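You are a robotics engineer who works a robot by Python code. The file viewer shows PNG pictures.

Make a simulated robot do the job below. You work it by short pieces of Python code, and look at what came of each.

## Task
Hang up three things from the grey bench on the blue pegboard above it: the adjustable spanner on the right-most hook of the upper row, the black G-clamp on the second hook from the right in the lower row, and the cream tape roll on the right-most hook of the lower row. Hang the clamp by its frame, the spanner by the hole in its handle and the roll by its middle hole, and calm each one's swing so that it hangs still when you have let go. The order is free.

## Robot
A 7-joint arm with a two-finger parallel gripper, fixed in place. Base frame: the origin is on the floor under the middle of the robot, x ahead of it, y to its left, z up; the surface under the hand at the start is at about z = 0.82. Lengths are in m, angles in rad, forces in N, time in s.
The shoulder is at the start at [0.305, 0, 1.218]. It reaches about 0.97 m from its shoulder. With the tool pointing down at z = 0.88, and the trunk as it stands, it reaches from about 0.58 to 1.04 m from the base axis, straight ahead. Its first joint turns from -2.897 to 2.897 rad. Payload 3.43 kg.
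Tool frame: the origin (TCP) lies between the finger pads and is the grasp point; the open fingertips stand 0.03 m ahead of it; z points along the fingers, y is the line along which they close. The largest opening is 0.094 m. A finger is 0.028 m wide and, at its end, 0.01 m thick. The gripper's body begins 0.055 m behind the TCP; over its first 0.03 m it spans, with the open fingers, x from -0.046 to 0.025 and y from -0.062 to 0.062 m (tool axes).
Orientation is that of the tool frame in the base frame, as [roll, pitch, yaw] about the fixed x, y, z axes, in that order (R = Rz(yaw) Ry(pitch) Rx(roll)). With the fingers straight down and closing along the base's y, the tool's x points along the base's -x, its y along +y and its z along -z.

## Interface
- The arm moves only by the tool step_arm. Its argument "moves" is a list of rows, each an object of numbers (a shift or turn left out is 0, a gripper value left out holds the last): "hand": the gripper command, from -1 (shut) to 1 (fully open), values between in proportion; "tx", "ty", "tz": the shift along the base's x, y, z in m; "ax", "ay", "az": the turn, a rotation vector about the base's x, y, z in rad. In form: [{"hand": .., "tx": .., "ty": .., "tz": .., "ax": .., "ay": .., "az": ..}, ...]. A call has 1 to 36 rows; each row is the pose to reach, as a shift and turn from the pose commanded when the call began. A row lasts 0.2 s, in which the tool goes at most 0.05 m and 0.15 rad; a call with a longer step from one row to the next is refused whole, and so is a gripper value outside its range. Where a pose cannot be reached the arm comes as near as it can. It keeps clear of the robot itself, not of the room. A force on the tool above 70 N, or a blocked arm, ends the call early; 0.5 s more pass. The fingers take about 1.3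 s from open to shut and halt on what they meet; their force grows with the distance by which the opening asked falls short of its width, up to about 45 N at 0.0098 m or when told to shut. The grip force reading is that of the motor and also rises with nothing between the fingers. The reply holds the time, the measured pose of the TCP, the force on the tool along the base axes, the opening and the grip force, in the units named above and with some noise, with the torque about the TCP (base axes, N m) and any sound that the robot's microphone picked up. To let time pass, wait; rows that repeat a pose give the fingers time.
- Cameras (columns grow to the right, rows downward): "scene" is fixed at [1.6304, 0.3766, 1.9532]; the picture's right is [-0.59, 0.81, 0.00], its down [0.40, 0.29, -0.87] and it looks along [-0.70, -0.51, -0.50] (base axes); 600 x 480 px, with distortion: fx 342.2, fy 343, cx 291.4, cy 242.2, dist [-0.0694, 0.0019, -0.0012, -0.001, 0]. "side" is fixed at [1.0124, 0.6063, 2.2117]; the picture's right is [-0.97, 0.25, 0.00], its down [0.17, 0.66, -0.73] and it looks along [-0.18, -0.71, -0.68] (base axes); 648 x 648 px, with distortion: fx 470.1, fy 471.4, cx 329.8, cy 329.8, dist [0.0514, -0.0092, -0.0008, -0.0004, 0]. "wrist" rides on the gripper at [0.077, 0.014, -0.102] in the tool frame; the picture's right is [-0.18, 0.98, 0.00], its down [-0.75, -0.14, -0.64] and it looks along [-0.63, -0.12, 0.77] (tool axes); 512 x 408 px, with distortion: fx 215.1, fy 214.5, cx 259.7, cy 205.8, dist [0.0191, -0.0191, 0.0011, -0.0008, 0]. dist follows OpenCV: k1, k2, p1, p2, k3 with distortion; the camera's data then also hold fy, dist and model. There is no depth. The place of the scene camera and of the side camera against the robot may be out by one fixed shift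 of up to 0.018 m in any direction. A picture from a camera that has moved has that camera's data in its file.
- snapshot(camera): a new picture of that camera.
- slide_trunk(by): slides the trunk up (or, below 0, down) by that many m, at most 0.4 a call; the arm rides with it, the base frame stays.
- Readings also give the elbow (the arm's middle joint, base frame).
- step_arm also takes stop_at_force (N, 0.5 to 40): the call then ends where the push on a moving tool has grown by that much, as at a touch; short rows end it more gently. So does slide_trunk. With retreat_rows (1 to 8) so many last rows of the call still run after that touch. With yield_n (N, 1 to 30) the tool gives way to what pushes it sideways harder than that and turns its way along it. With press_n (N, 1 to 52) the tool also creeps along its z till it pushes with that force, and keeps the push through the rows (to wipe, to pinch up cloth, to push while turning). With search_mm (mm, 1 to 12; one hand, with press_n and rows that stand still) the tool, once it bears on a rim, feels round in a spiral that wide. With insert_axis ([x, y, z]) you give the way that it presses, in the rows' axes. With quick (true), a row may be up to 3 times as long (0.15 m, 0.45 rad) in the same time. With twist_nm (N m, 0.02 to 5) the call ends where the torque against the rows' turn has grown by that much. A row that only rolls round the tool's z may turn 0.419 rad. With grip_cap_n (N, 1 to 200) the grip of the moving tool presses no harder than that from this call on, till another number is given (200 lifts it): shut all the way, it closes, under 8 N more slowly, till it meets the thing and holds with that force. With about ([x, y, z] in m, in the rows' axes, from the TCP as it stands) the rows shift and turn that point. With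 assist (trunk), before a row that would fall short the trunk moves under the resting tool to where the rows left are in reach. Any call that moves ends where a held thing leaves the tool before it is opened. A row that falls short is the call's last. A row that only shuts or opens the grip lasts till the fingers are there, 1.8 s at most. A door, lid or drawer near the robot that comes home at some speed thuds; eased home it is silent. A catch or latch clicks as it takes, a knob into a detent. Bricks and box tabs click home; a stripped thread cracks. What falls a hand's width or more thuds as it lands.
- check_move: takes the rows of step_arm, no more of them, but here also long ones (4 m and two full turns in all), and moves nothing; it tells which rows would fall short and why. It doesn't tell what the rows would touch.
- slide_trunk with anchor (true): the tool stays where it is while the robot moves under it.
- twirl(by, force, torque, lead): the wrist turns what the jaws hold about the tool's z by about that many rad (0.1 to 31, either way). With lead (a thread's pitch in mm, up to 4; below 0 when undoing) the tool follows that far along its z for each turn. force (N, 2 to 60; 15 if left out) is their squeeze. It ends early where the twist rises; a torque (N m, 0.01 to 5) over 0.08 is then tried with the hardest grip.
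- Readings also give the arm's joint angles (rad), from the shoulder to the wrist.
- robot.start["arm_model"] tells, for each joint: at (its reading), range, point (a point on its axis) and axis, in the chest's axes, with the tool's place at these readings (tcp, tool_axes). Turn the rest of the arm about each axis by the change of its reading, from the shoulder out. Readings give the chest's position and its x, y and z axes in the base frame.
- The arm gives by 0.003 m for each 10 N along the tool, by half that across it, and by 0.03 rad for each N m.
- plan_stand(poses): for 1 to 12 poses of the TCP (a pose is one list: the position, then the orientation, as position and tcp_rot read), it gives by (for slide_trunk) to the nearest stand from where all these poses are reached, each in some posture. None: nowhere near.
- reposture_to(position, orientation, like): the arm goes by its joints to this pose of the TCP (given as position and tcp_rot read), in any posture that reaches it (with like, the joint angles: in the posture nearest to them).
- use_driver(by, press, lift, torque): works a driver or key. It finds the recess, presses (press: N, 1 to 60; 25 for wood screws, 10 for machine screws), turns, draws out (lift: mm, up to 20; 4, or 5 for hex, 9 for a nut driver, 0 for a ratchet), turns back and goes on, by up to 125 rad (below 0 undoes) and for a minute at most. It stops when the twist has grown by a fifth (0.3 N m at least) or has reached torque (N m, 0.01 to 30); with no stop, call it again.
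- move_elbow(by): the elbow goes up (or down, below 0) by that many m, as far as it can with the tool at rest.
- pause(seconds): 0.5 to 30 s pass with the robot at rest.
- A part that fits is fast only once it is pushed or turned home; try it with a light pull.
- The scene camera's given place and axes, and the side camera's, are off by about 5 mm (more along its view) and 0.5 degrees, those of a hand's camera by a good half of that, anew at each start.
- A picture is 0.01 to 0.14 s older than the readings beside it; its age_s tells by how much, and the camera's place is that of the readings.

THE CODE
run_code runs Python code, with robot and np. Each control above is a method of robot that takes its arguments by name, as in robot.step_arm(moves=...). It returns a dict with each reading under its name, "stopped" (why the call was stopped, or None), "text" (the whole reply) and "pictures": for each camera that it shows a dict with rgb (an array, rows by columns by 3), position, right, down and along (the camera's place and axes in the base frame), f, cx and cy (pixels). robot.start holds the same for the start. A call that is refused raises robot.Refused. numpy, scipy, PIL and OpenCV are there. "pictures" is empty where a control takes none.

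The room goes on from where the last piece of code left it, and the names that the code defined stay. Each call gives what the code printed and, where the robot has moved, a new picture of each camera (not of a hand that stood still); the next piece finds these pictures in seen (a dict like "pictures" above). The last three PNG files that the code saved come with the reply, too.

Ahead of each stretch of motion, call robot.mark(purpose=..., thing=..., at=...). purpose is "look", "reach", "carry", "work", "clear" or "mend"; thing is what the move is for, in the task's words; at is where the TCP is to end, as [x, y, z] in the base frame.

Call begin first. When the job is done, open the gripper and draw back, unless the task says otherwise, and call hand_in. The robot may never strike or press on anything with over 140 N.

Request:
begin()

```text
The code runs in /workdir/runs/start0.
time_s: 0.0
position: [0.9483, -0.1425, 1.3548]
tcp_rot: [3.14, -0.001, 3.141]
wrist_force: [-0.7, 0.0, 0.3]
ft_torque: [-0.02, 0.01, -0.02]
gripper_width: 0.0941
gripper_force: 0.1
joint angles: [0.588, 2.032, -1.421, 0.702, 1.778, -2.011, 0.195]
elbow: [0.6234, -0.1686, 1.4041]
trunk travel left (down, up): [-0.333, 0.157]
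chest position: [0.3073, -0.0017, 1.2159]
chest axes: [[1.0, 0.0, -0.0017], [0.0, 1.0, 0.0002], [0.0017, -0.0002, 1.0]]
at 0 s; pictures: scene, wrist, side
```

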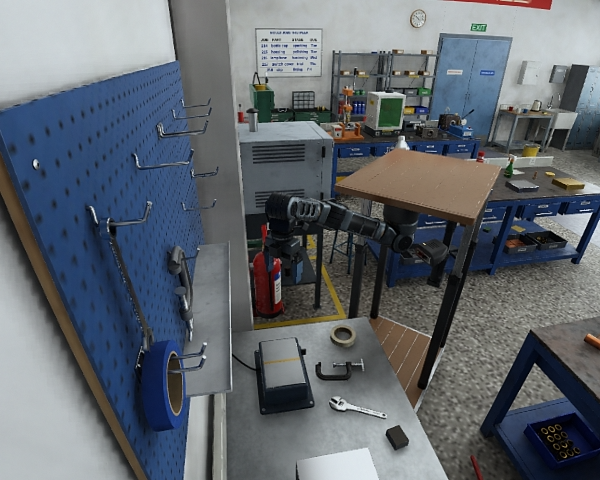

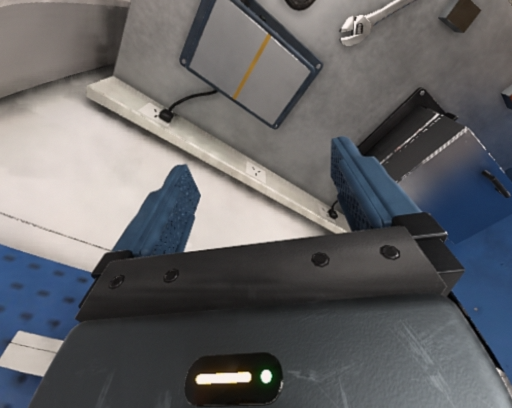

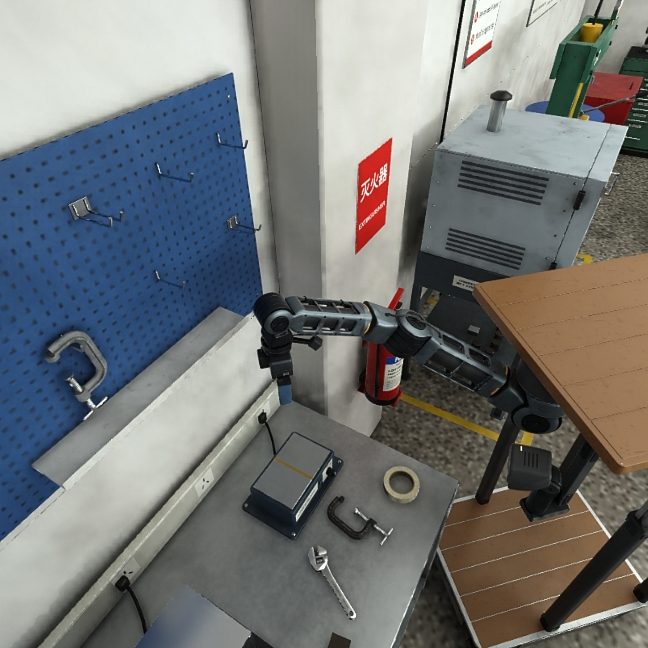

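```python
import cv2, json
from PIL import Image
s=robot.start
for k,v in s.items():
    if k!='pictures': print(k, v)
for c,p in s['pictures'].items():
    print(c,{k:(v if k!='rgb' else v.shape) for k,v in p.items()})
def crop(p,box,sc,name):
    rgb=p['rgb'] if isinstance(p,dict) else p
    x0,y0,x1,y1=box
    im=cv2.resize(np.ascontiguousarray(rgb[y0:y1,x0:x1]).astype(np.uint8),None,fx=sc,fy=sc,interpolation=cv2.INTER_CUBIC)
    Image.fromarray(im).save(name)
crop(s['pictures']['side'],(130,100,290,310),6,'a.png')
crop(s['pictures']['scene'],(120,80,240,230),8,'b.png')
crop(s['pictures']['side'],(280,440,450,640),6,'c.png')
```

```text
stopped None
text time_s: 0.0
position: [0.9483, -0.1425, 1.3548]
tcp_rot: [3.14, -0.001, 3.141]
wrist_force: [-0.7, 0.0, 0.3]
ft_torque: [-0.02, 0.01, -0.02]
gripper_width: 0.0941
gripper_force: 0.1
joint angles: [0.588, 2.032, -1.421, 0.702, 1.778, -2.011, 0.195]
elbow: [0.6234, -0.1686, 1.4041]
trunk travel left (down, up): [-0.333, 0.157]
chest position: [0.3073, -0.0017, 1.2159]
chest axes: [[1.0, 0.0, -0.0017], [0.0, 1.0, 0.0002], [0.0017, -0.0002, 1.0]]
time_s 0.0
position [0.9483, -0.1425, 1.3548]
tcp_rot [3.14, -0.001, 3.141]
wrist_force [-0.7, 0.0, 0.3]
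ft_torque [-0.02, 0.01, -0.02]
gripper_width 0.0941
gripper_force 0.1
joint angles [0.588, 2.032, -1.421, 0.702, 1.778, -2.011, 0.195]
elbow [0.6234, -0.1686, 1.4041]
trunk travel left (down, up) [-0.333, 0.157]
chest position [0.3073, -0.0017, 1.2159]
chest axes [[1.0, 0.0, -0.0017], [0.0, 1.0, 0.0002], [0.0017, -0.0002, 1.0]]
arm_model {'at': [0.58818, 2.03226, -1.4214, 0.70197, 1.77762, -2.01027, 0.19565], 'range': [[-2.86234, 2.86234], [-1.46608, 2.16421], [-2.56563, 2.56563], [0.03491, 2.56563], [-2.86234, 2.86234], [-2.00713, 2.00713], [-3.00197, 3.00197]], 'point': [[-0.0023, 0.0003, 0.1014], [-0.0021, 0.0003, 0.0014], [0.0878, -0.0597, 0.0553], [0.3169, -0.1662, 0.1865], [0.4223, -0.1843, 0.2426], [0.6377, -0.1416, 0.3465], [0.6379, -0.1416, 0.2765]], 'axis': [[0.0017, -0.0002, -1.0], [-0.5549, -0.8319, -0.0007], [0.7442, -0.4967, 0.4466], [-0.4504, 0.1207, 0.8846], [0.8868, 0.1758, 0.4275], [0.1942, -0.981, 0.0006], [0.0023, -0.0001, -1.0]], 'slides': [False, False, False, False, False, False, False], 'tcp': [0.6382, -0.1416, 0.1415], 'tool_axes': [[-1.0, 0.0002, -0.0023], [0.0002, 1.0, -0.0001], [0.0023, -0.0001, -1.0]]}
scene {'position': array([1.6304, 0.3766, 1.9532]), 'right': array([-0.5903,  0.8072,  0.    ]), 'down': array([ 0.4027,  0.2945, -0.8667]), 'along': array([-0.6996, -0.5116, -0.4988]), 'f': 342.2, 'cx': 291.4, 'cy': 242.2, 'fy': 343.0, 'dist': array([-0.0694,  0.0019, -0.0012, -0.001 ,  0.    ]), 'model': 'radial', 'age_s': 0.039, 'rgb': (480, 600, 3)}
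wrist {'position': array([ 0.8706, -0.127 ,  1.4558]), 'right': array([1.843e-01, 9.829e-01, 9.000e-04]), 'down': array([ 0.7552, -0.1422,  0.6399]), 'along': array([ 0.6291, -0.1172, -0.7684]), 'f': 215.1, 'cx': 259.7, 'cy': 205.8, 'fy': 214.5, 'dist': array([ 0.0191, -0.0191,  0.0011, -0.0008,  0.    ]), 'model': 'radial', 'age_s': 0.04, 'rgb': (408, 512, 3)}
side {'position': array([1.0124, 0.6063, 2.2117]), 'right': array([-0.9685,  0.249 ,  0.    ]), 'down': array([ 0.1693,  0.6586, -0.7332]), 'along': array([-0.1825, -0.7101, -0.68  ]), 'f': 470.1, 'cx': 329.8, 'cy': 329.8, 'fy': 471.4, 'dist': array([ 0.0514, -0.0092, -0.0008, -0.0004,  0.    ]), 'model': 'radial', 'age_s': 0.034, 'rgb': (648, 648, 3)}
at 0 s; pictures: a.png, b.png, c.png
```

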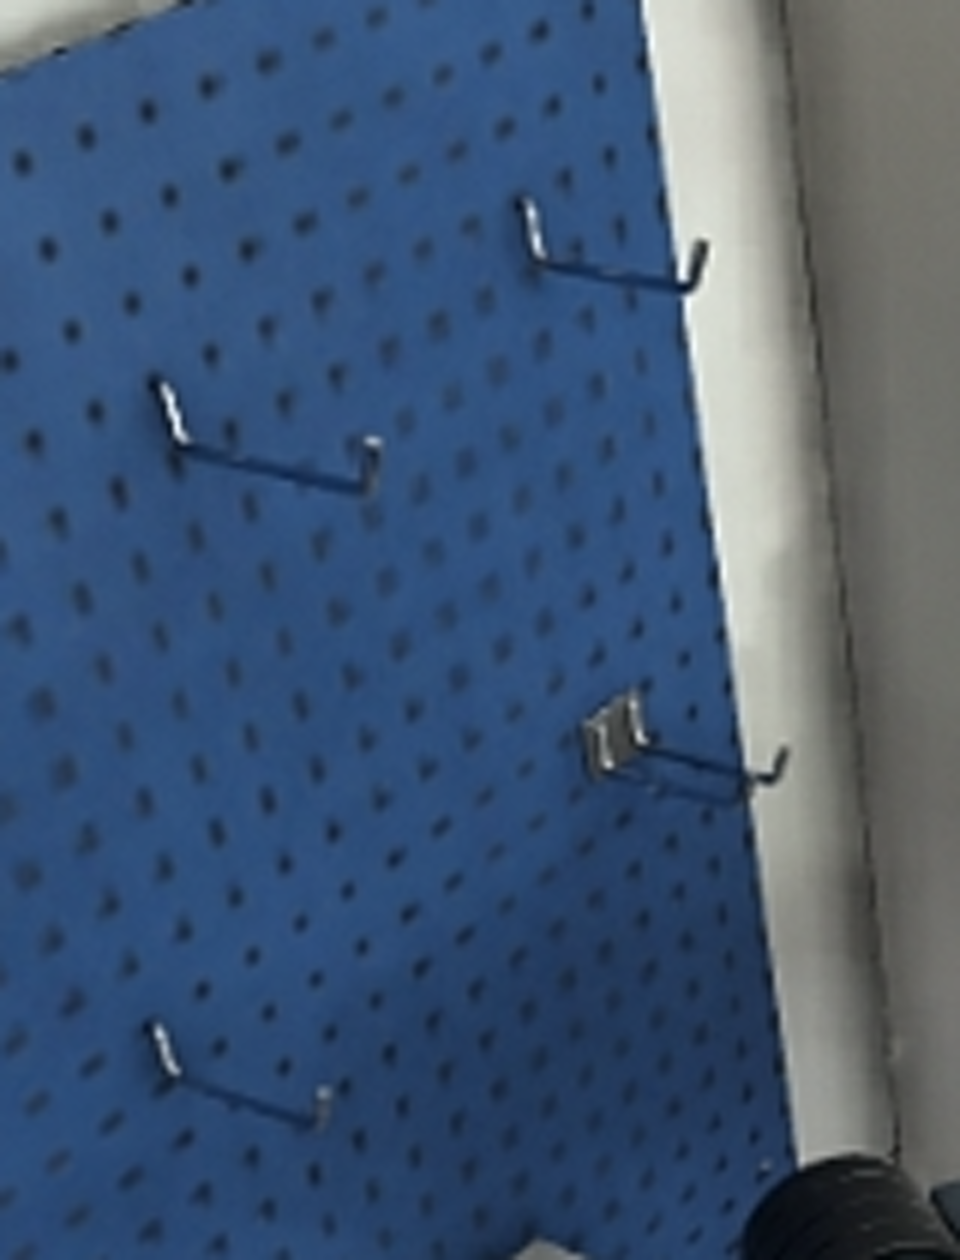

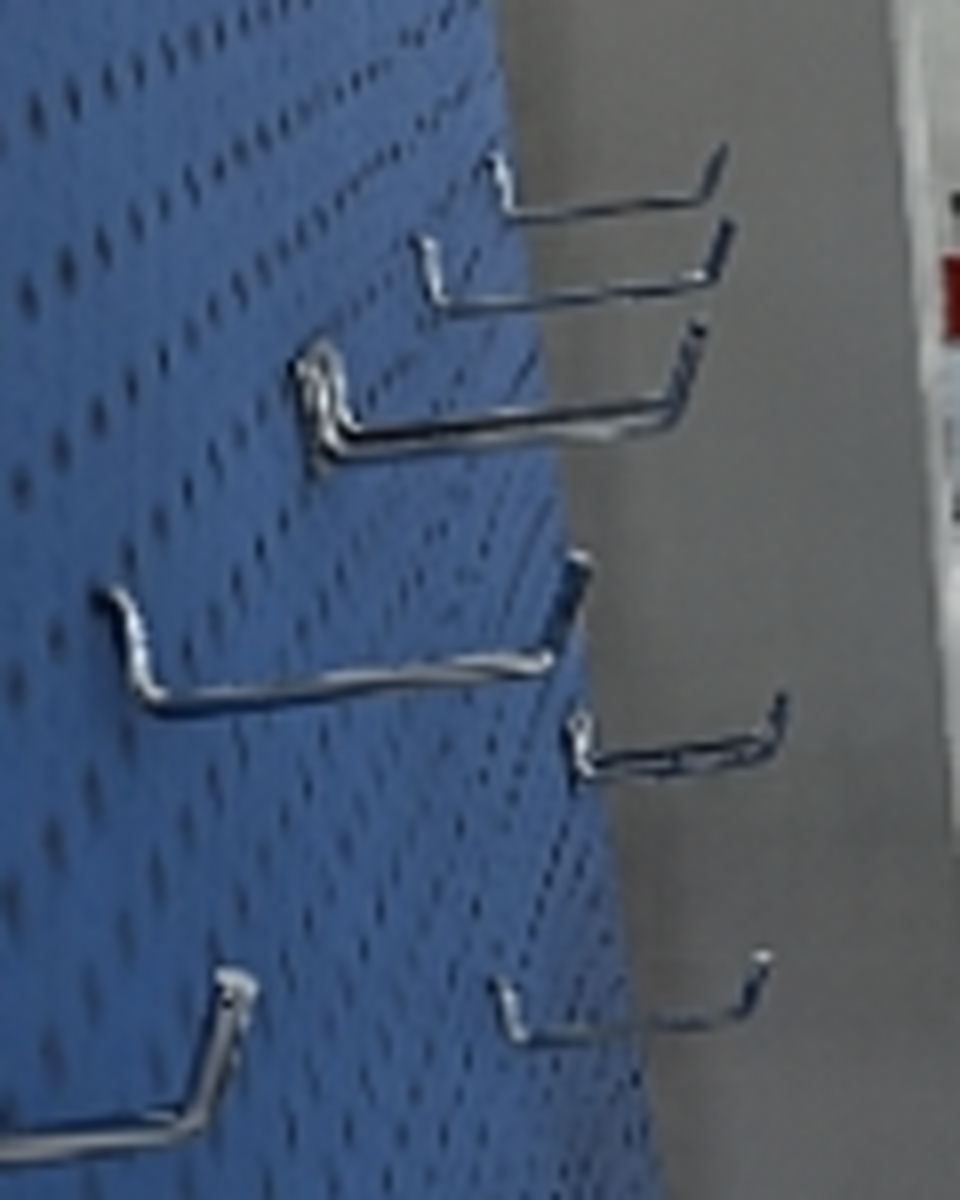

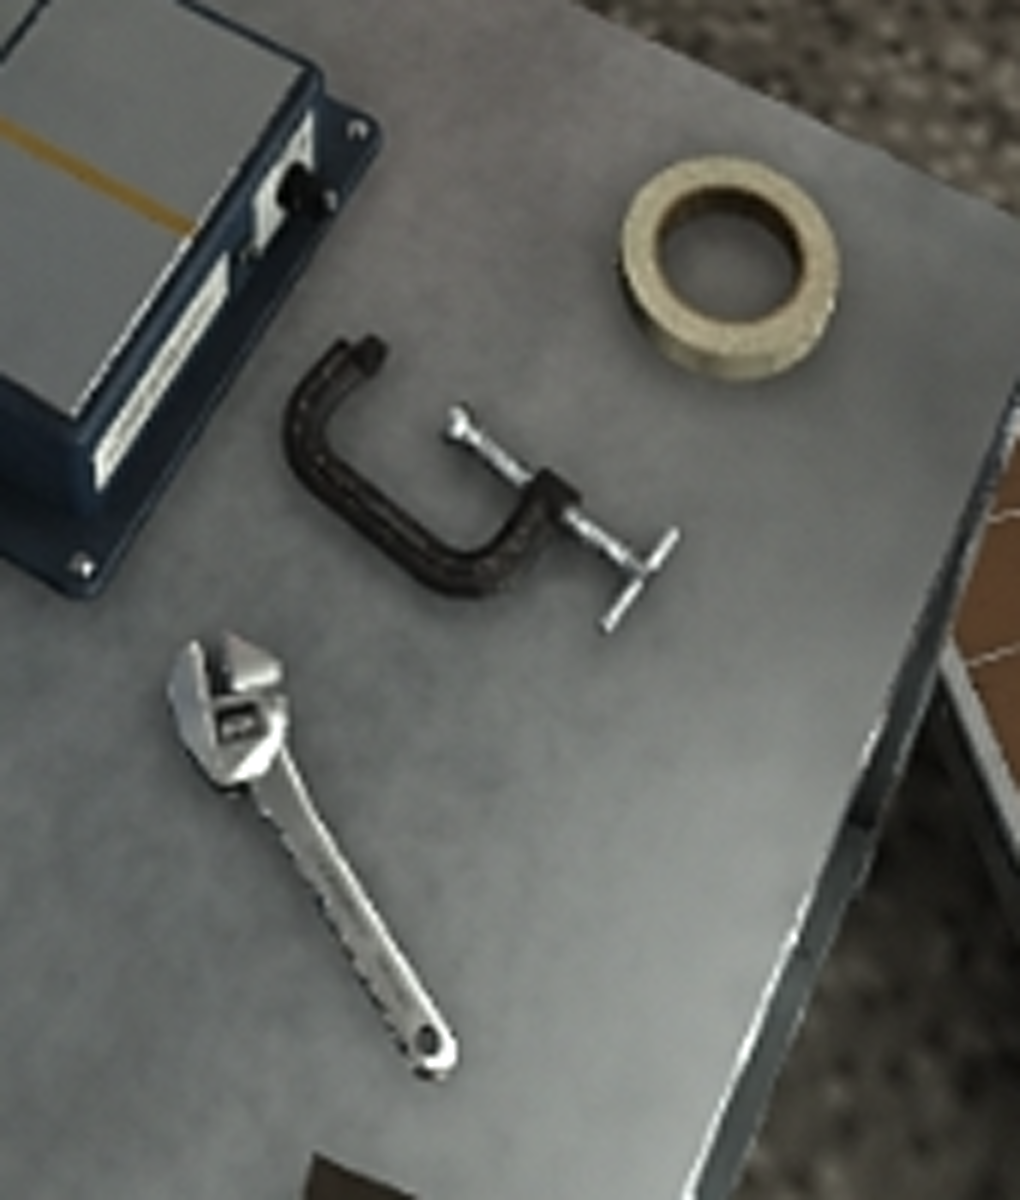

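```python
from scipy.spatial.transform import Rotation as Rot
from scipy.optimize import least_squares
def avg(cam,n=8):
    ps=[robot.snapshot(camera=cam)['pictures'][cam] for i in range(n)]
    p=dict(ps[-1]); p['rgb']=np.mean([q['rgb'].astype(float) for q in ps],axis=0)
    return p
def KR(p):
    K=np.array([[p['f'],0,p['cx']],[0,p['fy'],p['cy']],[0,0,1.]])
    R=np.array([p['right'],p['down'],p['along']],float)
    u,_,vt=np.linalg.svd(R); R=u@vt
    return K,R
def ray(p,uv):
    K,R=KR(p)
    n=cv2.undistortPointsIter(np.array(uv,float).reshape(-1,1,2),K,np.array(p['dist'],float),None,None,(3,50,1e-9)).reshape(-1,2)
    d=np.c_[n,np.ones(len(n))]@R
    d/=np.linalg.norm(d,axis=1)[:,None]
    return d[0] if np.ndim(uv)==1 else d
def proj(p,X):
    K,R=KR(p)
    Xc=(np.atleast_2d(np.array(X,float))-np.array(p['position']))@R.T
    uv,_=cv2.projectPoints(Xc,np.zeros(3),np.zeros(3),K,np.array(p['dist'],float))
    uv=uv.reshape(-1,2)
    return uv[0] if np.ndim(X)==1 else uv
def tri(obs):
    A=np.zeros((3,3));b=np.zeros(3)
    for p,uv in obs:
        d=ray(p,uv);M=np.eye(3)-np.outer(d,d);A+=M;b+=M@np.array(p['position'])
    X=np.linalg.solve(A,b)
    return X,[np.round(proj(p,X)-np.array(uv),2) for p,uv in obs]
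def onz(p,uv,z):
    d=np.atleast_2d(ray(p,uv));o=np.array(p['position']);X=o+d*((z-o[2])/d[:,2])[:,None]
    return X[0] if np.ndim(uv)==1 else X
def crop(p,box,sc,name,pts=None,gain=1.0,grid=True):
    rgb=p['rgb'] if isinstance(p,dict) else p
    x0,y0,x1,y1=box
    im=cv2.resize(np.ascontiguousarray(rgb[y0:y1,x0:x1]).astype(np.float32),None,fx=sc,fy=sc,interpolation=cv2.INTER_CUBIC)
    im=np.ascontiguousarray(np.clip(im*gain,0,255).astype(np.uint8))
    if grid:
        st=10 if sc>=5 else 20 if sc>=3 else 50
        for x in range((x0//st+1)*st,x1,st):
            X=int((x-x0+.5)*sc-.5); cv2.line(im,(X,0),(X,8),(255,255,0),1); cv2.putText(im,str(x),(X-12,22),0,0.4,(255,255,0),1)
        for y in range((y0//st+1)*st,y1,st):
            Y=int((y-y0+.5)*sc-.5); cv2.line(im,(0,Y),(8,Y),(255,255,0),1); cv2.putText(im,str(y),(10,Y+4),0,0.4,(255,255,0),1)
    if pts is not None:
        for q in np.atleast_2d(pts):
            cv2.circle(im,(int(round((q[0]-x0+.5)*sc-.5)),int(round((q[1]-y0+.5)*sc-.5))),2,(255,0,0),-1)
    Image.fromarray(im).save(name)
def un(box,sc,xy): return (np.array(xy,float)+.5)/sc-.5+np.array(box[:2])
np.set_printoptions(precision=4,suppress=True,linewidth=150)
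SC0=avg('scene');SD0=avg('side');WR0=avg('wrist')
print(robot.snapshot(camera='side')['text'])
bs=(130,100);bc=(120,80)
H={'U1top':((524,203),(494,155)),'U1base':((540,263),(510,217)),'U1bend':((689,289),(705,201)),'U1tip':((703,243),(724,147)),
'U2top':((158,381),(421,238)),'U2base':((182,443),(442,309)),'U2bend':((366,491),(708,280)),'U2tip':((374,441),(729,222)),
'L2top':((155,1025),(500,984)),'L2base':((176,1075),(522,1039)),'L2bend':((319,1126),(744,1019)),'L2tip':((325,1091),(764,958)),
'L1tip_far':((784,750),(784,695)),'L1bend_far':((773,780),(771,738)),'L1base_far':((641,741),(590,760))}
for k,(a,b) in H.items():
    print(k,*tri([(SD0,un(bs,6,a)),(SC0,un(bc,8,b))]))
crop(SD0,(205,120,275,245),10,'a.png')
crop(SC0,(300,310,420,460),8,'b.png')
crop(SD0,(0,180,220,500),4,'c.png')
```

```text
taken
U1top [ 0.9906 -0.4706  1.8255] [array([-1.12, -2.54]), array([1.05, 1.78])]
U1base [ 0.9884 -0.4691  1.8045] [array([-1.08, -2.47]), array([1.04, 1.73])]
U1bend [ 0.9389 -0.4223  1.808 ] [array([-0.86, -2.15]), array([0.84, 1.46])]
U1tip [ 0.9325 -0.4166  1.8258] [array([-0.91, -2.26]), array([0.87, 1.53])]
U2top [ 1.1165 -0.3438  1.8251] [array([-1.13, -2.24]), array([1.03, 1.69])]
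U2base [ 1.1139 -0.3423  1.8047] [array([-1.04, -2.09]), array([0.98, 1.58])]
U2bend [ 1.0575 -0.2868  1.809 ] [array([-1.21, -2.67]), array([1.15, 1.94])]
U2tip [ 1.0515 -0.2822  1.8259] [array([-1.05, -2.31]), array([0.97, 1.67])]
L2top [ 1.1676 -0.2904  1.6193] [array([-0.7 , -1.75]), array([0.94, 1.33])]
L2base [ 1.1652 -0.2867  1.6005] [array([-0.78, -2.03]), array([1.1 , 1.54])]
L2bend [ 1.1161 -0.2402  1.6022] [array([-0.61, -1.76]), array([0.9 , 1.29])]
L2tip [ 1.1105 -0.2338  1.6218] [array([-0.73, -2.05]), array([1.04, 1.49])]
L1tip_far [ 0.9243 -0.4231  1.6218] [array([-0.75, -2.15]), array([0.97, 1.46])]
L1bend_far [ 0.9296 -0.4277  1.6055] [array([-0.65, -1.88]), array([0.85, 1.28])]
L1base_far [ 0.9782 -0.4801  1.6001] [array([-0.61, -1.65]), array([0.78, 1.16])]
at 0 s; pictures: a.png, b.png, c.png
```

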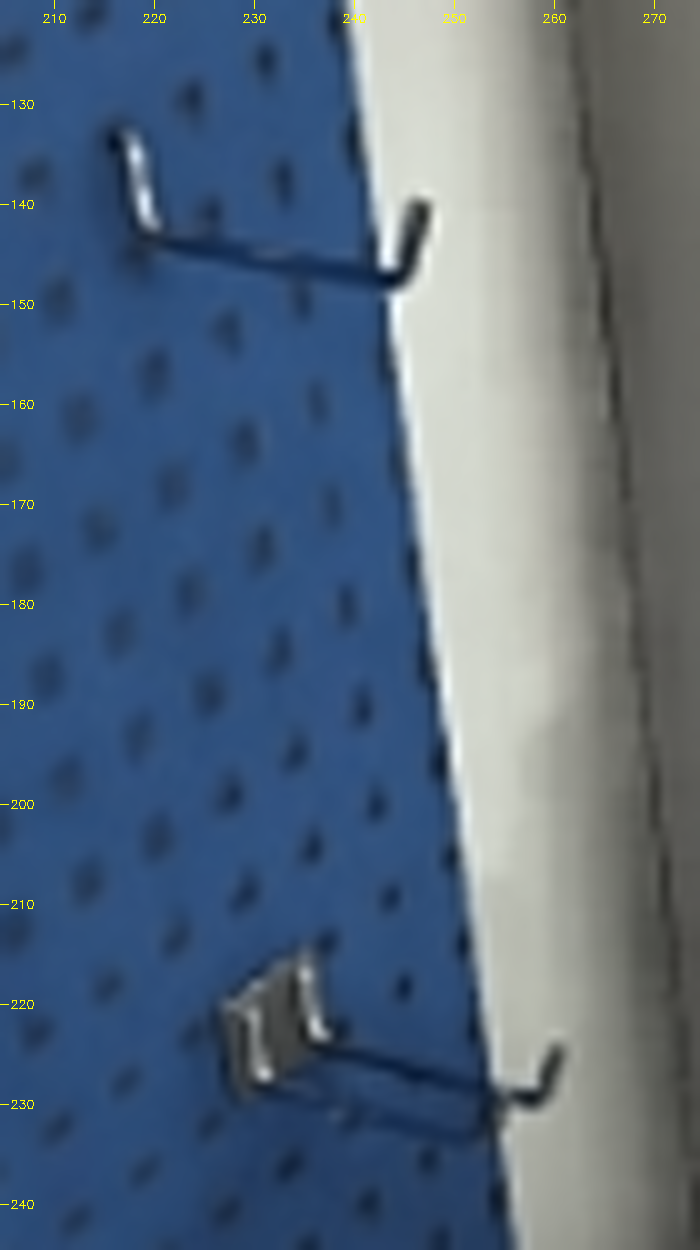

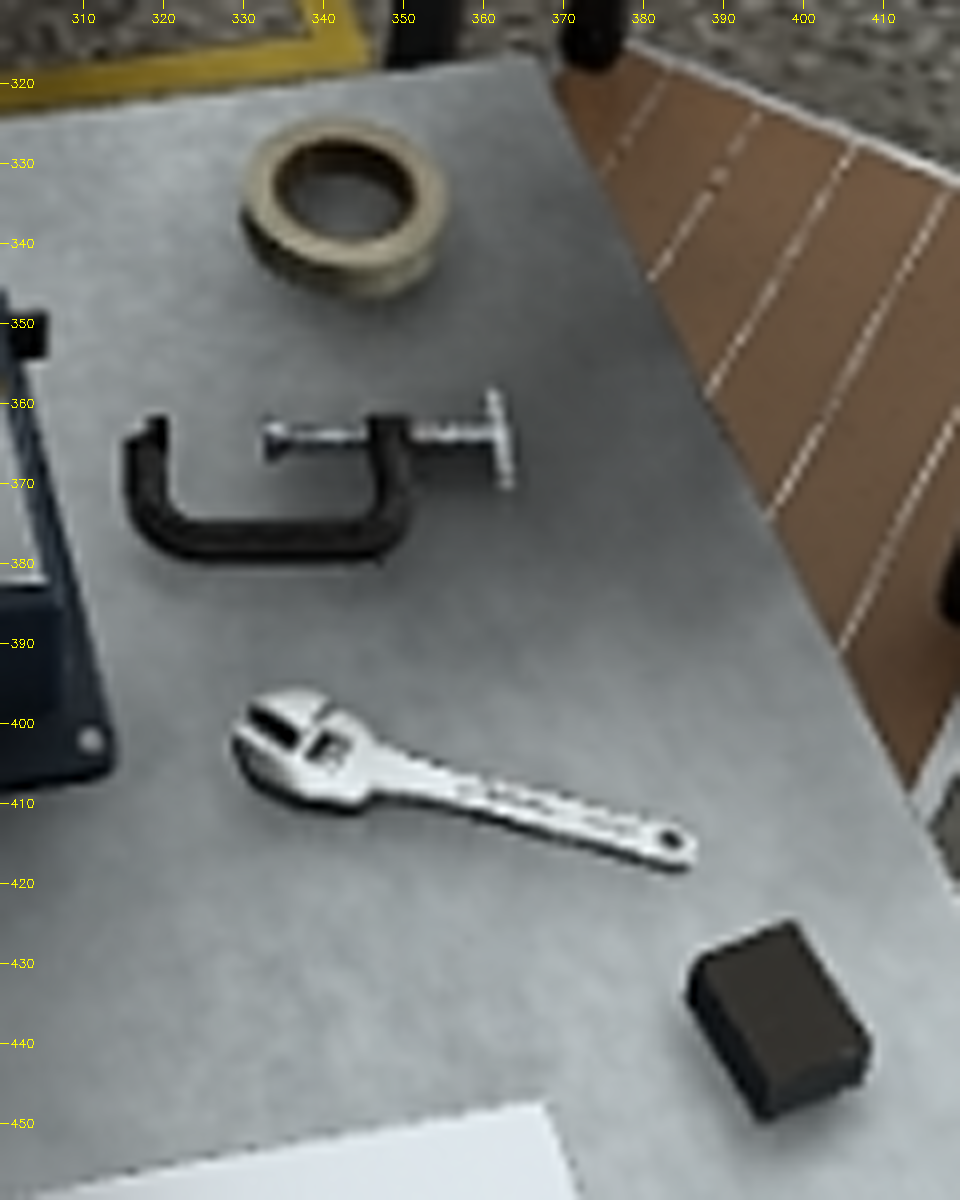

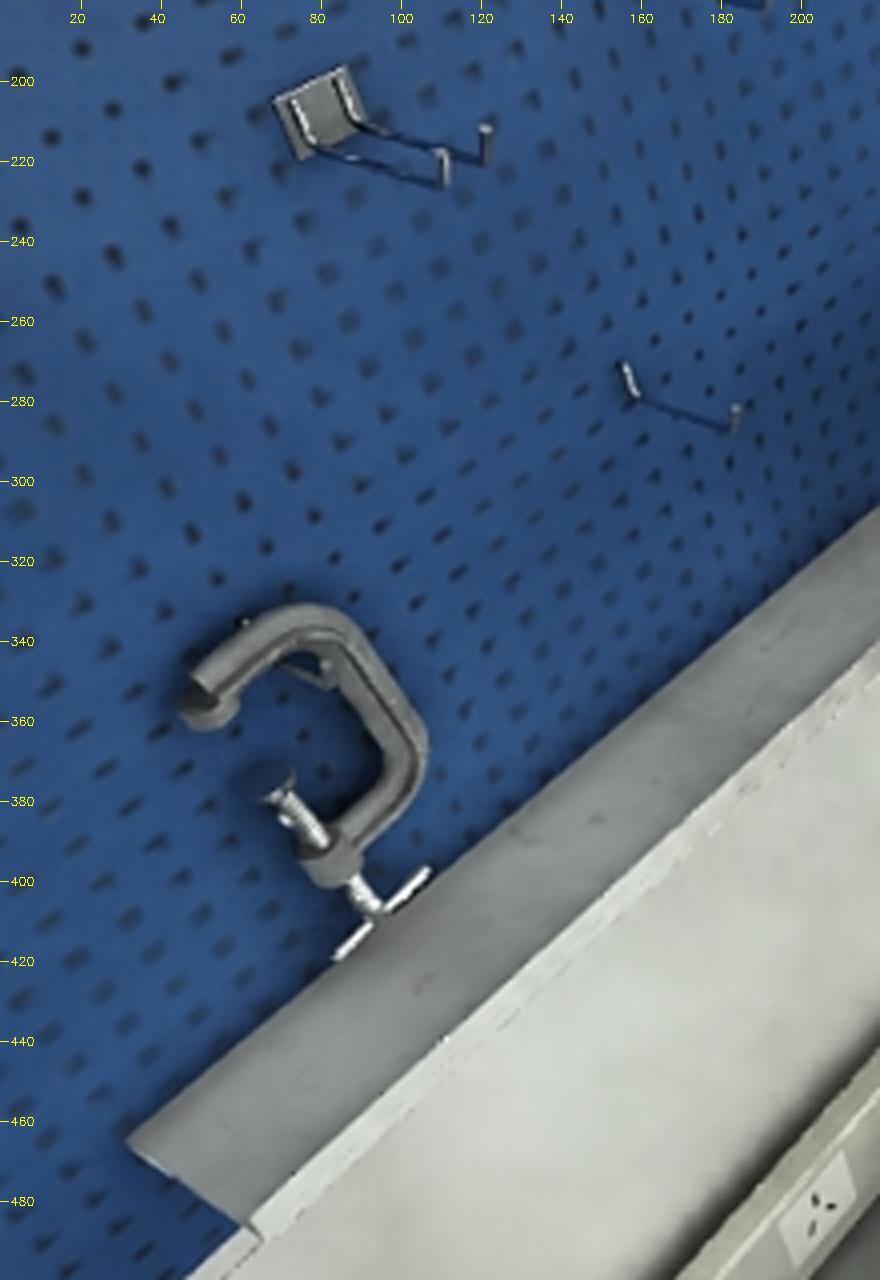

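```python
crop(WR0,(130,0,512,230),3,'a.png',gain=1.2)
crop(SD0,(230,280,360,550),5,'b.png',gain=1.4)
crop(SC0,(240,180,340,430),5,'c.png',gain=1.4)
bs=(280,440);bc=(300,310)
B={'hole':((428,1041),(671,838)),'worm':((238,721),(330,748)),'Tjoin':((643,573),(499,434)),'Ta':((675,532),(494,392)),'Tb':((606,627),(507,487)),'pad':((457,425),(274,436)),'tapetop':((729,255),(345,192)),'screw':((83,567),(91,739))}
for k,(a,b) in B.items():
    print(k,*tri([(SD0,un(bs,6,a)),(SC0,un(bc,8,b))]))
```

```text
hole [0.8563 0.219  0.8335] [array([-0.09, -2.1 ]), array([0.95, 1.04])]
worm [0.906  0.0731 0.8368] [array([-0.07, -1.7 ]), array([0.79, 0.95])]
Tjoin [0.7001 0.0557 0.8388] [array([-0.21, -1.85]), array([0.84, 0.94])]
Ta [0.6789 0.0419 0.8411] [array([-0.22, -1.78]), array([0.81, 0.9 ])]
Tb [0.7249 0.0734 0.8348] [array([-0.22, -2.07]), array([0.94, 1.05])]
pad [ 0.7658 -0.038   0.8363] [array([-0.18, -1.69]), array([0.79, 0.92])]
tapetop [ 0.6014 -0.0883  0.8441] [array([-0.29, -1.84]), array([0.84, 0.96])]
screw [ 0.9622 -0.0188  0.8305] [array([-0.09, -2.02]), array([0.96, 1.2 ])]
at 0 s; pictures: a.png, b.png, c.png
```

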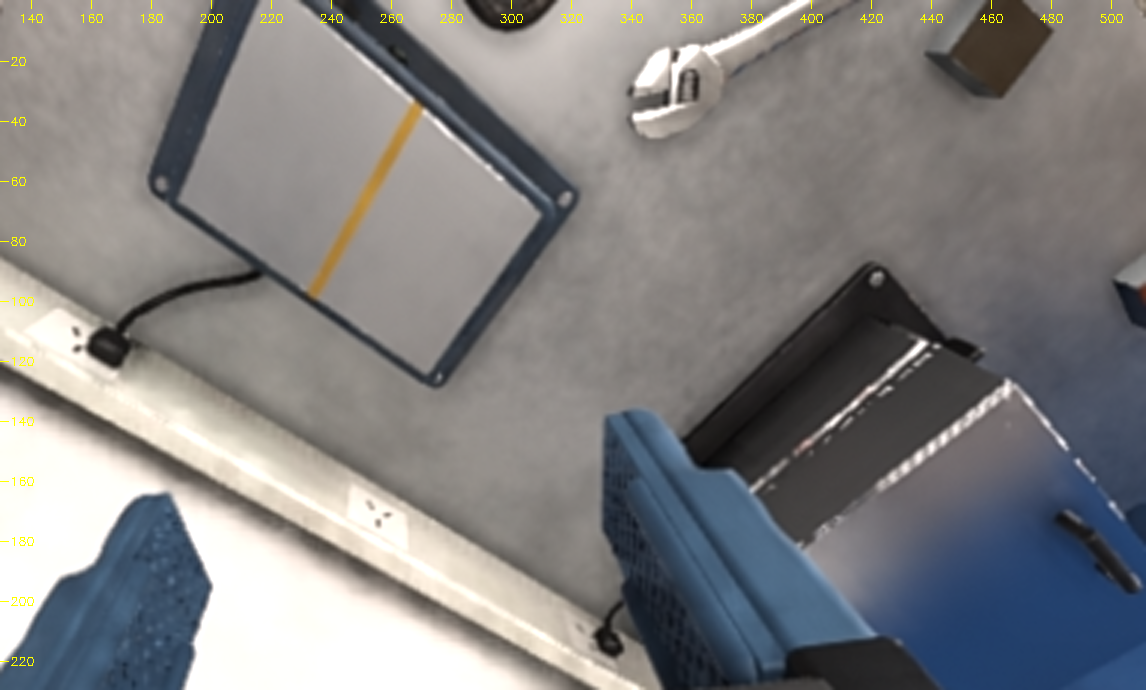

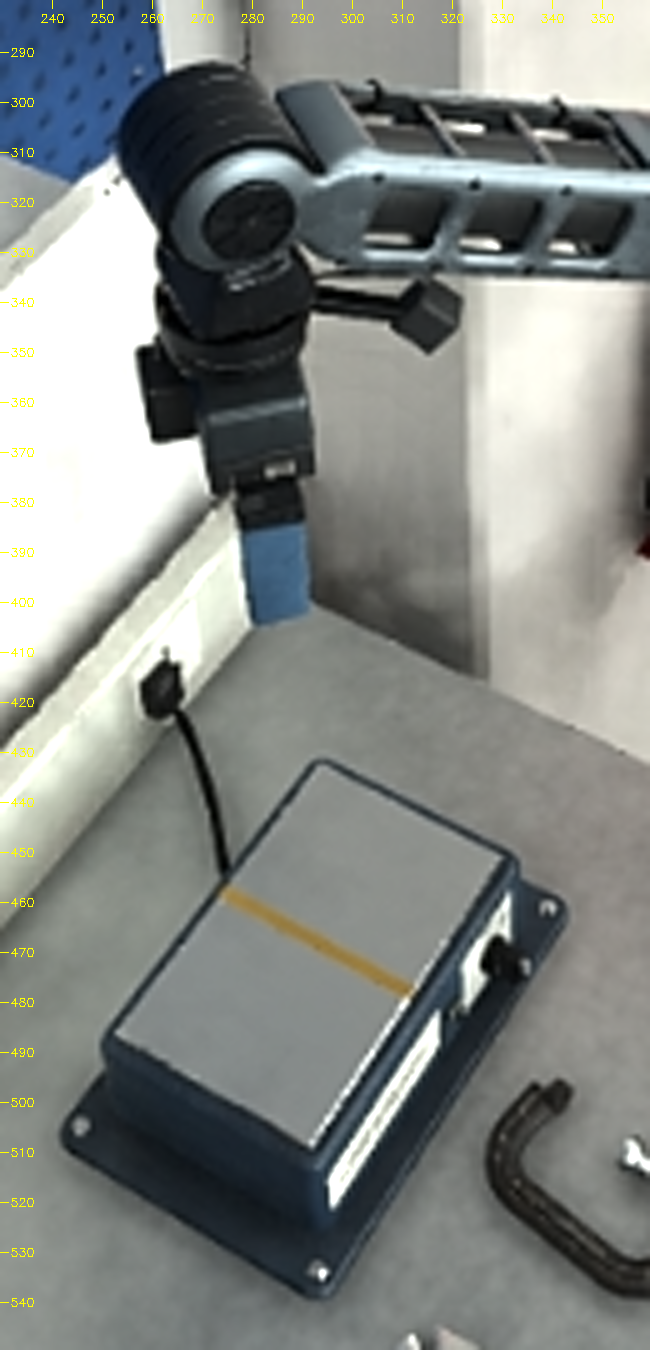

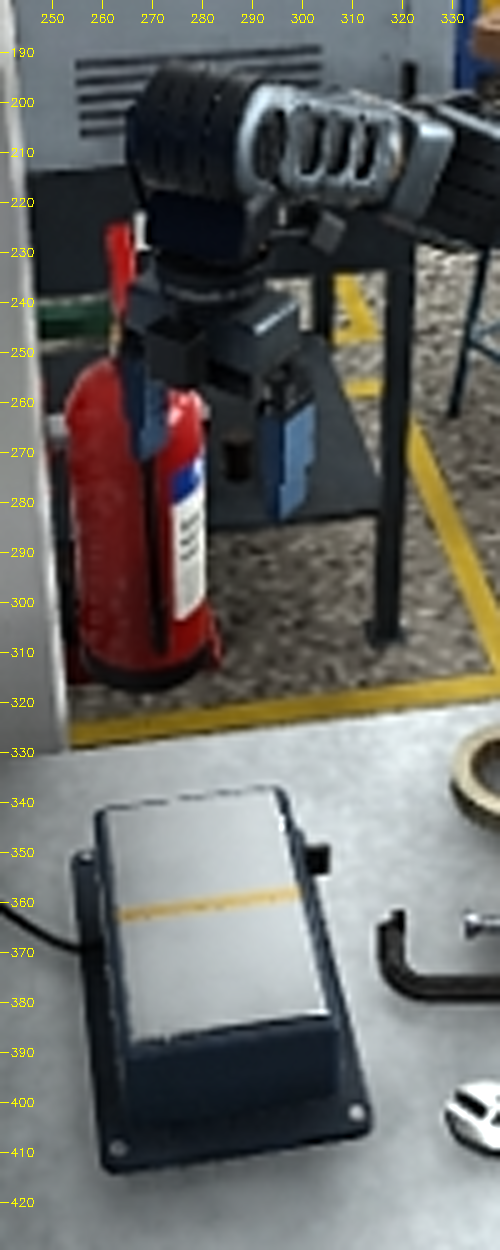

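```python
def pose(r): return np.array(r['position'],float),Rot.from_euler('xyz',r['tcp_rot']).as_matrix()
IM={'SD0':('side',SD0),'SC0':('scene',SC0),'WR0':('wrist',WR0)}
OBS=[]  # (img,name,uv,sigma)
KNOWN=[] # (img,X,uv,sigma)
for k,(a,b) in H.items():
    OBS+= [('SD0',k,un((130,100),6,a),.4),('SC0',k,un((120,80),8,b),.4)]
for k,(a,b) in B.items():
    OBS+= [('SD0',k,un((280,440),6,a),.4),('SC0',k,un((300,310),8,b),.4)]
w=lambda xy:un((130,0),3,xy); sd=lambda xy:un((230,280),5,xy); sc=lambda xy:un((240,180),5,xy)
OBS+=[('WR0','screw',w((565,199)),.4),('WR0','worm',w((689,86)),.8),
('WR0','screw2',w((436,378)),.6),('SD0','screw2',sd((81,1126)),.3),('SC0','screw2',sc((118,1148)),.3),
('WR0','screw3',w((161,184)),.4),('SC0','screw3',sc((86,859)),.5),
('WR0','st1',w((418,106)),.5),('SD0','st1',sd((409,992)),.5),('SC0','st1',sc((298,892)),.5),
('WR0','st2',w((313,296)),.5),('SD0','st2',sd((224,891)),.5),('SC0','st2',sc((119,915)),.5),
('WR0','c1',w((544,213)),.6),('SD0','c1',sd((312,1148)),.5),('SC0','c1',sc((328,1014)),.5),
('WR0','c2',w((177,200)),.5),('SD0','c2',sd((322,765)),.5),('SC0','c2',sc((104,811)),.5),
('SD0','c3',sd((114,1035)),.5),('SC0','c3',sc((133,1041)),.5),
('SD0','c4',sd((505,855)),.5),('SC0','c4',sc((277,790)),.5)]
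P0,R0=pose(robot.start)
tips=np.array([[sx*.014,sy*yy,.03] for sx in(-1,1) for sy in(-1,1) for yy in (.047,.057)])
ax=np.array([[0,0,0],[0,0,-.205]])
T=np.r_[tips,ax]@R0.T+P0
crop(WR0,(80,110,470,310),3,'a.png',pts=proj(WR0,T[:-1]))
crop(SD0,(240,285,330,415),9,'b.png',pts=proj(SD0,T),gain=1.5)
crop(SC0,(250,185,330,295),10,'c.png',pts=proj(SC0,T),gain=1.8)
```

```text
at 0 s; pictures: a.png, b.png, c.png
```

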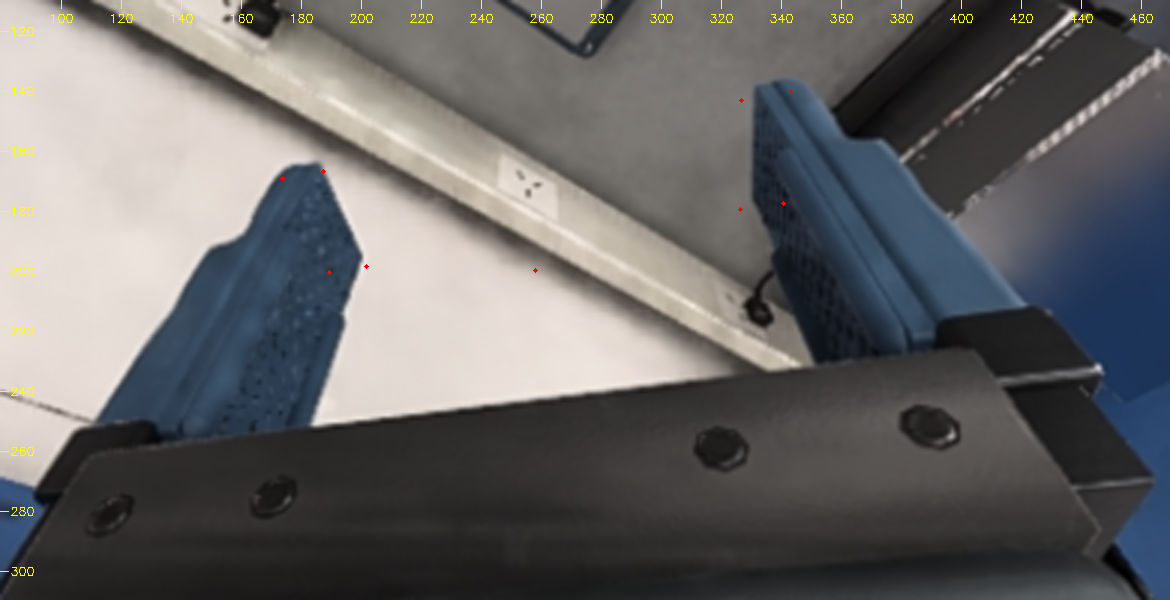

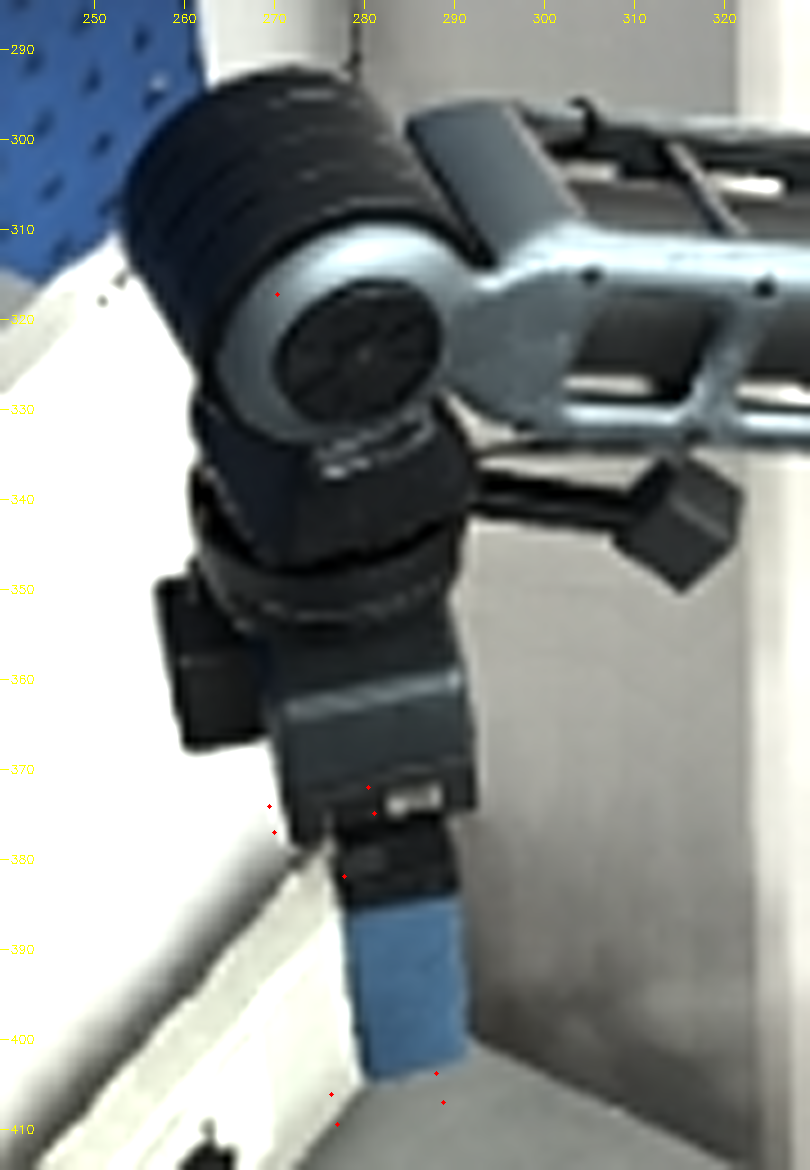

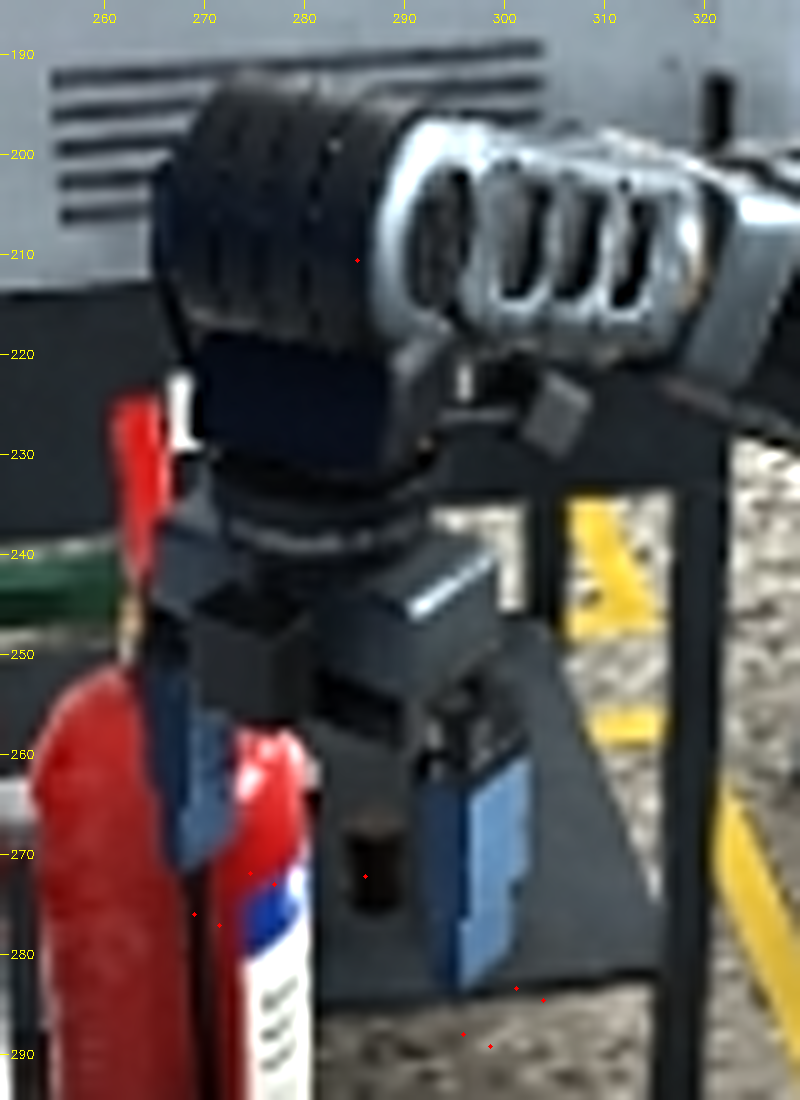

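```python
def tp(x,P=P0,R=R0): return R@np.array(x,float)+P
w=lambda xy:un((80,110),3,xy); sd=lambda xy:un((240,285),9,xy); sc=lambda xy:un((250,185),10,xy)
KNOWN=[('WR0',tp([.014,-.047,.03]),w((320,162)),1.),('WR0',tp([-.014,-.047,.03]),w((362,257)),1.),('WR0',tp([.014,.047,.03]),w((755,85)),1.),('WR0',tp([-.014,.047,.03]),w((753,200)),1.),
('SD0',tp([-.014,.057,.03]),sd((364,1084)),.7),('SD0',tp([.014,.057,.03]),sd((470,1062)),.7),
('SC0',tp([-.014,.057,.03]),sc((466,994)),.7),('SC0',tp([.014,.057,.03]),sc((513,948)),.7),('SC0',tp([-.014,-.047,.03]),sc((192,872)),.7)]
def corr(p,c):
    K,R=KR(p); q=dict(p)
    q['position']=np.array(p['position'])+c[:3]@R
    R2=Rot.from_rotvec(c[3:6]).as_matrix().T@R
    q['right'],q['down'],q['along']=R2
    return q
CAL={k:np.zeros(6) for k in('scene','side','wrist')}
PT={}
def BA(extra=None,verbose=True):
    global CAL,PT,COV
    names=sorted({o[1] for o in OBS}); names=[n for n in names if sum(o[1]==n for o in OBS)>1]
    X0=[PT[n] if n in PT else tri([(IM[o[0]][1],o[2]) for o in OBS if o[1]==n])[0] for n in names]
    idx={n:i for i,n in enumerate(names)}
    G={}
    for im in IM:
        oo=[o for o in OBS if o[0]==im and o[1] in idx]; kk=[o for o in KNOWN if o[0]==im]
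        if oo or kk: G[im]=([idx[o[1]] for o in oo],np.array([k[1] for k in kk]).reshape(-1,3),np.array([o[2] for o in oo+kk]),np.array([o[3] for o in oo+kk]),[o[1] for o in oo]+['K']*len(kk))
    def f(x,show=False):
        cal={'scene':x[:6],'side':x[6:12],'wrist':x[12:18]}; X=x[18:].reshape(-1,3); r=[]
        for im,(ii,KX,uv,sg,nn) in G.items():
            e=proj(corr(IM[im][1],cal[IM[im][0]]),np.r_[X[ii],KX])-uv
            if show: print(im,'rms',np.sqrt((e**2).mean()).round(2),[(n,ee.round(1)) for n,ee,s_ in zip(nn,e,sg) if np.abs(ee).max()>1.8*s_])
            r.append((e/sg[:,None]).ravel())
        for k in('scene','side'): r.append(cal[k]/np.array([.011,.011,.012,.007,.007,.007]))
        r.append(cal['wrist']/np.array([.0025,.0025,.004,.004,.004,.004]))
        if extra: r.append(extra({n:X[i] for n,i in idx.items()}))
        return np.concatenate(r)
    s=least_squares(f,np.r_[CAL['scene'],CAL['side'],CAL['wrist'],np.ravel(X0)],loss='soft_l1',f_scale=2,x_scale=1e-3)
    x=s.x; CAL={'scene':x[:6],'side':x[6:12],'wrist':x[12:18]}; PT={n:x[18:].reshape(-1,3)[i] for n,i in idx.items()}
    COV=np.sqrt(np.diag(np.linalg.inv(s.jac.T@s.jac)))
    f(x,True)
    for i,k in enumerate(CAL): print(k,CAL[k],COV[6*i:6*i+6])
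    if verbose:
        for n,i in idx.items(): print(n,PT[n],COV[18+3*i:21+3*i])
def C(p,cam=None):
    if cam is None: cam={600:'scene',648:'side',512:'wrist'}[p['rgb'].shape[1]]
    return corr(p,CAL[cam])
BA()
```

```text
SD0 rms 0.11 []
SC0 rms 0.14 []
WR0 rms 0.3 []
scene [ 0.0031  0.0089 -0.0021 -0.0062  0.0052 -0.0007] [0.0049 0.005  0.0075 0.0046 0.0044 0.0037]
side [-0.0048  0.0064 -0.0009 -0.0035 -0.0018  0.0003] [0.0047 0.0049 0.0079 0.0039 0.0037 0.0038]
wrist [-0.001   0.0013  0.0054 -0.0007 -0.0005 -0.0015] [0.0007 0.0006 0.001  0.0033 0.0035 0.0031]
L1base_far [ 0.9861 -0.4632  1.5938] [0.0024 0.0047 0.0032]
L1bend_far [ 0.9379 -0.4115  1.5989] [0.0024 0.0043 0.0031]
L1tip_far [ 0.9325 -0.407   1.615 ] [0.0024 0.0043 0.0032]
L2base [ 1.1717 -0.2724  1.5949] [0.0023 0.0035 0.003 ]
L2bend [ 1.1231 -0.2265  1.5967] [0.0021 0.0032 0.003 ]
L2tip [ 1.1173 -0.2202  1.6159] [0.0021 0.0032 0.003 ]
L2top [ 1.174  -0.2761  1.6137] [0.0023 0.0035 0.0031]
Ta [0.6913 0.0571 0.8407] [0.0031 0.0028 0.0065]
Tb [0.737  0.0885 0.8344] [0.0029 0.0028 0.0063]
Tjoin [0.7124 0.0708 0.8384] [0.003  0.0028 0.0064]
U1base [ 0.9953 -0.4537  1.7961] [0.0028 0.0051 0.0039]
U1bend [ 0.9463 -0.4074  1.7998] [0.0028 0.0048 0.0039]
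U1tip [ 0.9399 -0.4018  1.8174] [0.0029 0.0048 0.004 ]
U1top [ 0.9974 -0.4553  1.8168] [0.0029 0.0052 0.004 ]
U2base [ 1.12   -0.3287  1.7972] [0.0026 0.0044 0.0039]
U2bend [ 1.0639 -0.2738  1.8012] [0.0025 0.0041 0.0039]
U2tip [ 1.0579 -0.2692  1.8182] [0.0025 0.0041 0.0039]
U2top [ 1.1224 -0.3303  1.8173] [0.0027 0.0045 0.004 ]
c1 [ 0.9665 -0.035   0.9134] [0.0016 0.0017 0.0043]
c2 [ 0.9114 -0.2891  0.9107] [0.0016 0.0027 0.0056]
c3 [ 1.0667 -0.1324  0.914 ] [0.0022 0.0029 0.0057]
c4 [ 0.8126 -0.1911  0.9138] [0.0027 0.0036 0.0067]
hole [0.8675 0.2326 0.8334] [0.0025 0.0032 0.0058]
pad [ 0.7779 -0.022   0.8365] [0.0026 0.0027 0.0064]
screw [ 0.9733 -0.003   0.8316] [0.0018 0.0018 0.005 ]
screw2 [ 1.0969 -0.1255  0.8315] [0.0021 0.002  0.0051]
screw3 [ 0.9043 -0.3217  0.8277] [0.0019 0.0032 0.0069]
st1 [ 0.8909 -0.1136  0.9164] [0.0015 0.0016 0.0046]
st2 [ 0.9884 -0.2099  0.9159] [0.0016 0.002  0.0047]
tapetop [ 0.6146 -0.0716  0.8436] [0.0037 0.0032 0.0072]
worm [0.9169 0.0875 0.8365] [0.0019 0.0022 0.005 ]
at 0 s; pictures: none, as the robot has not moved
```

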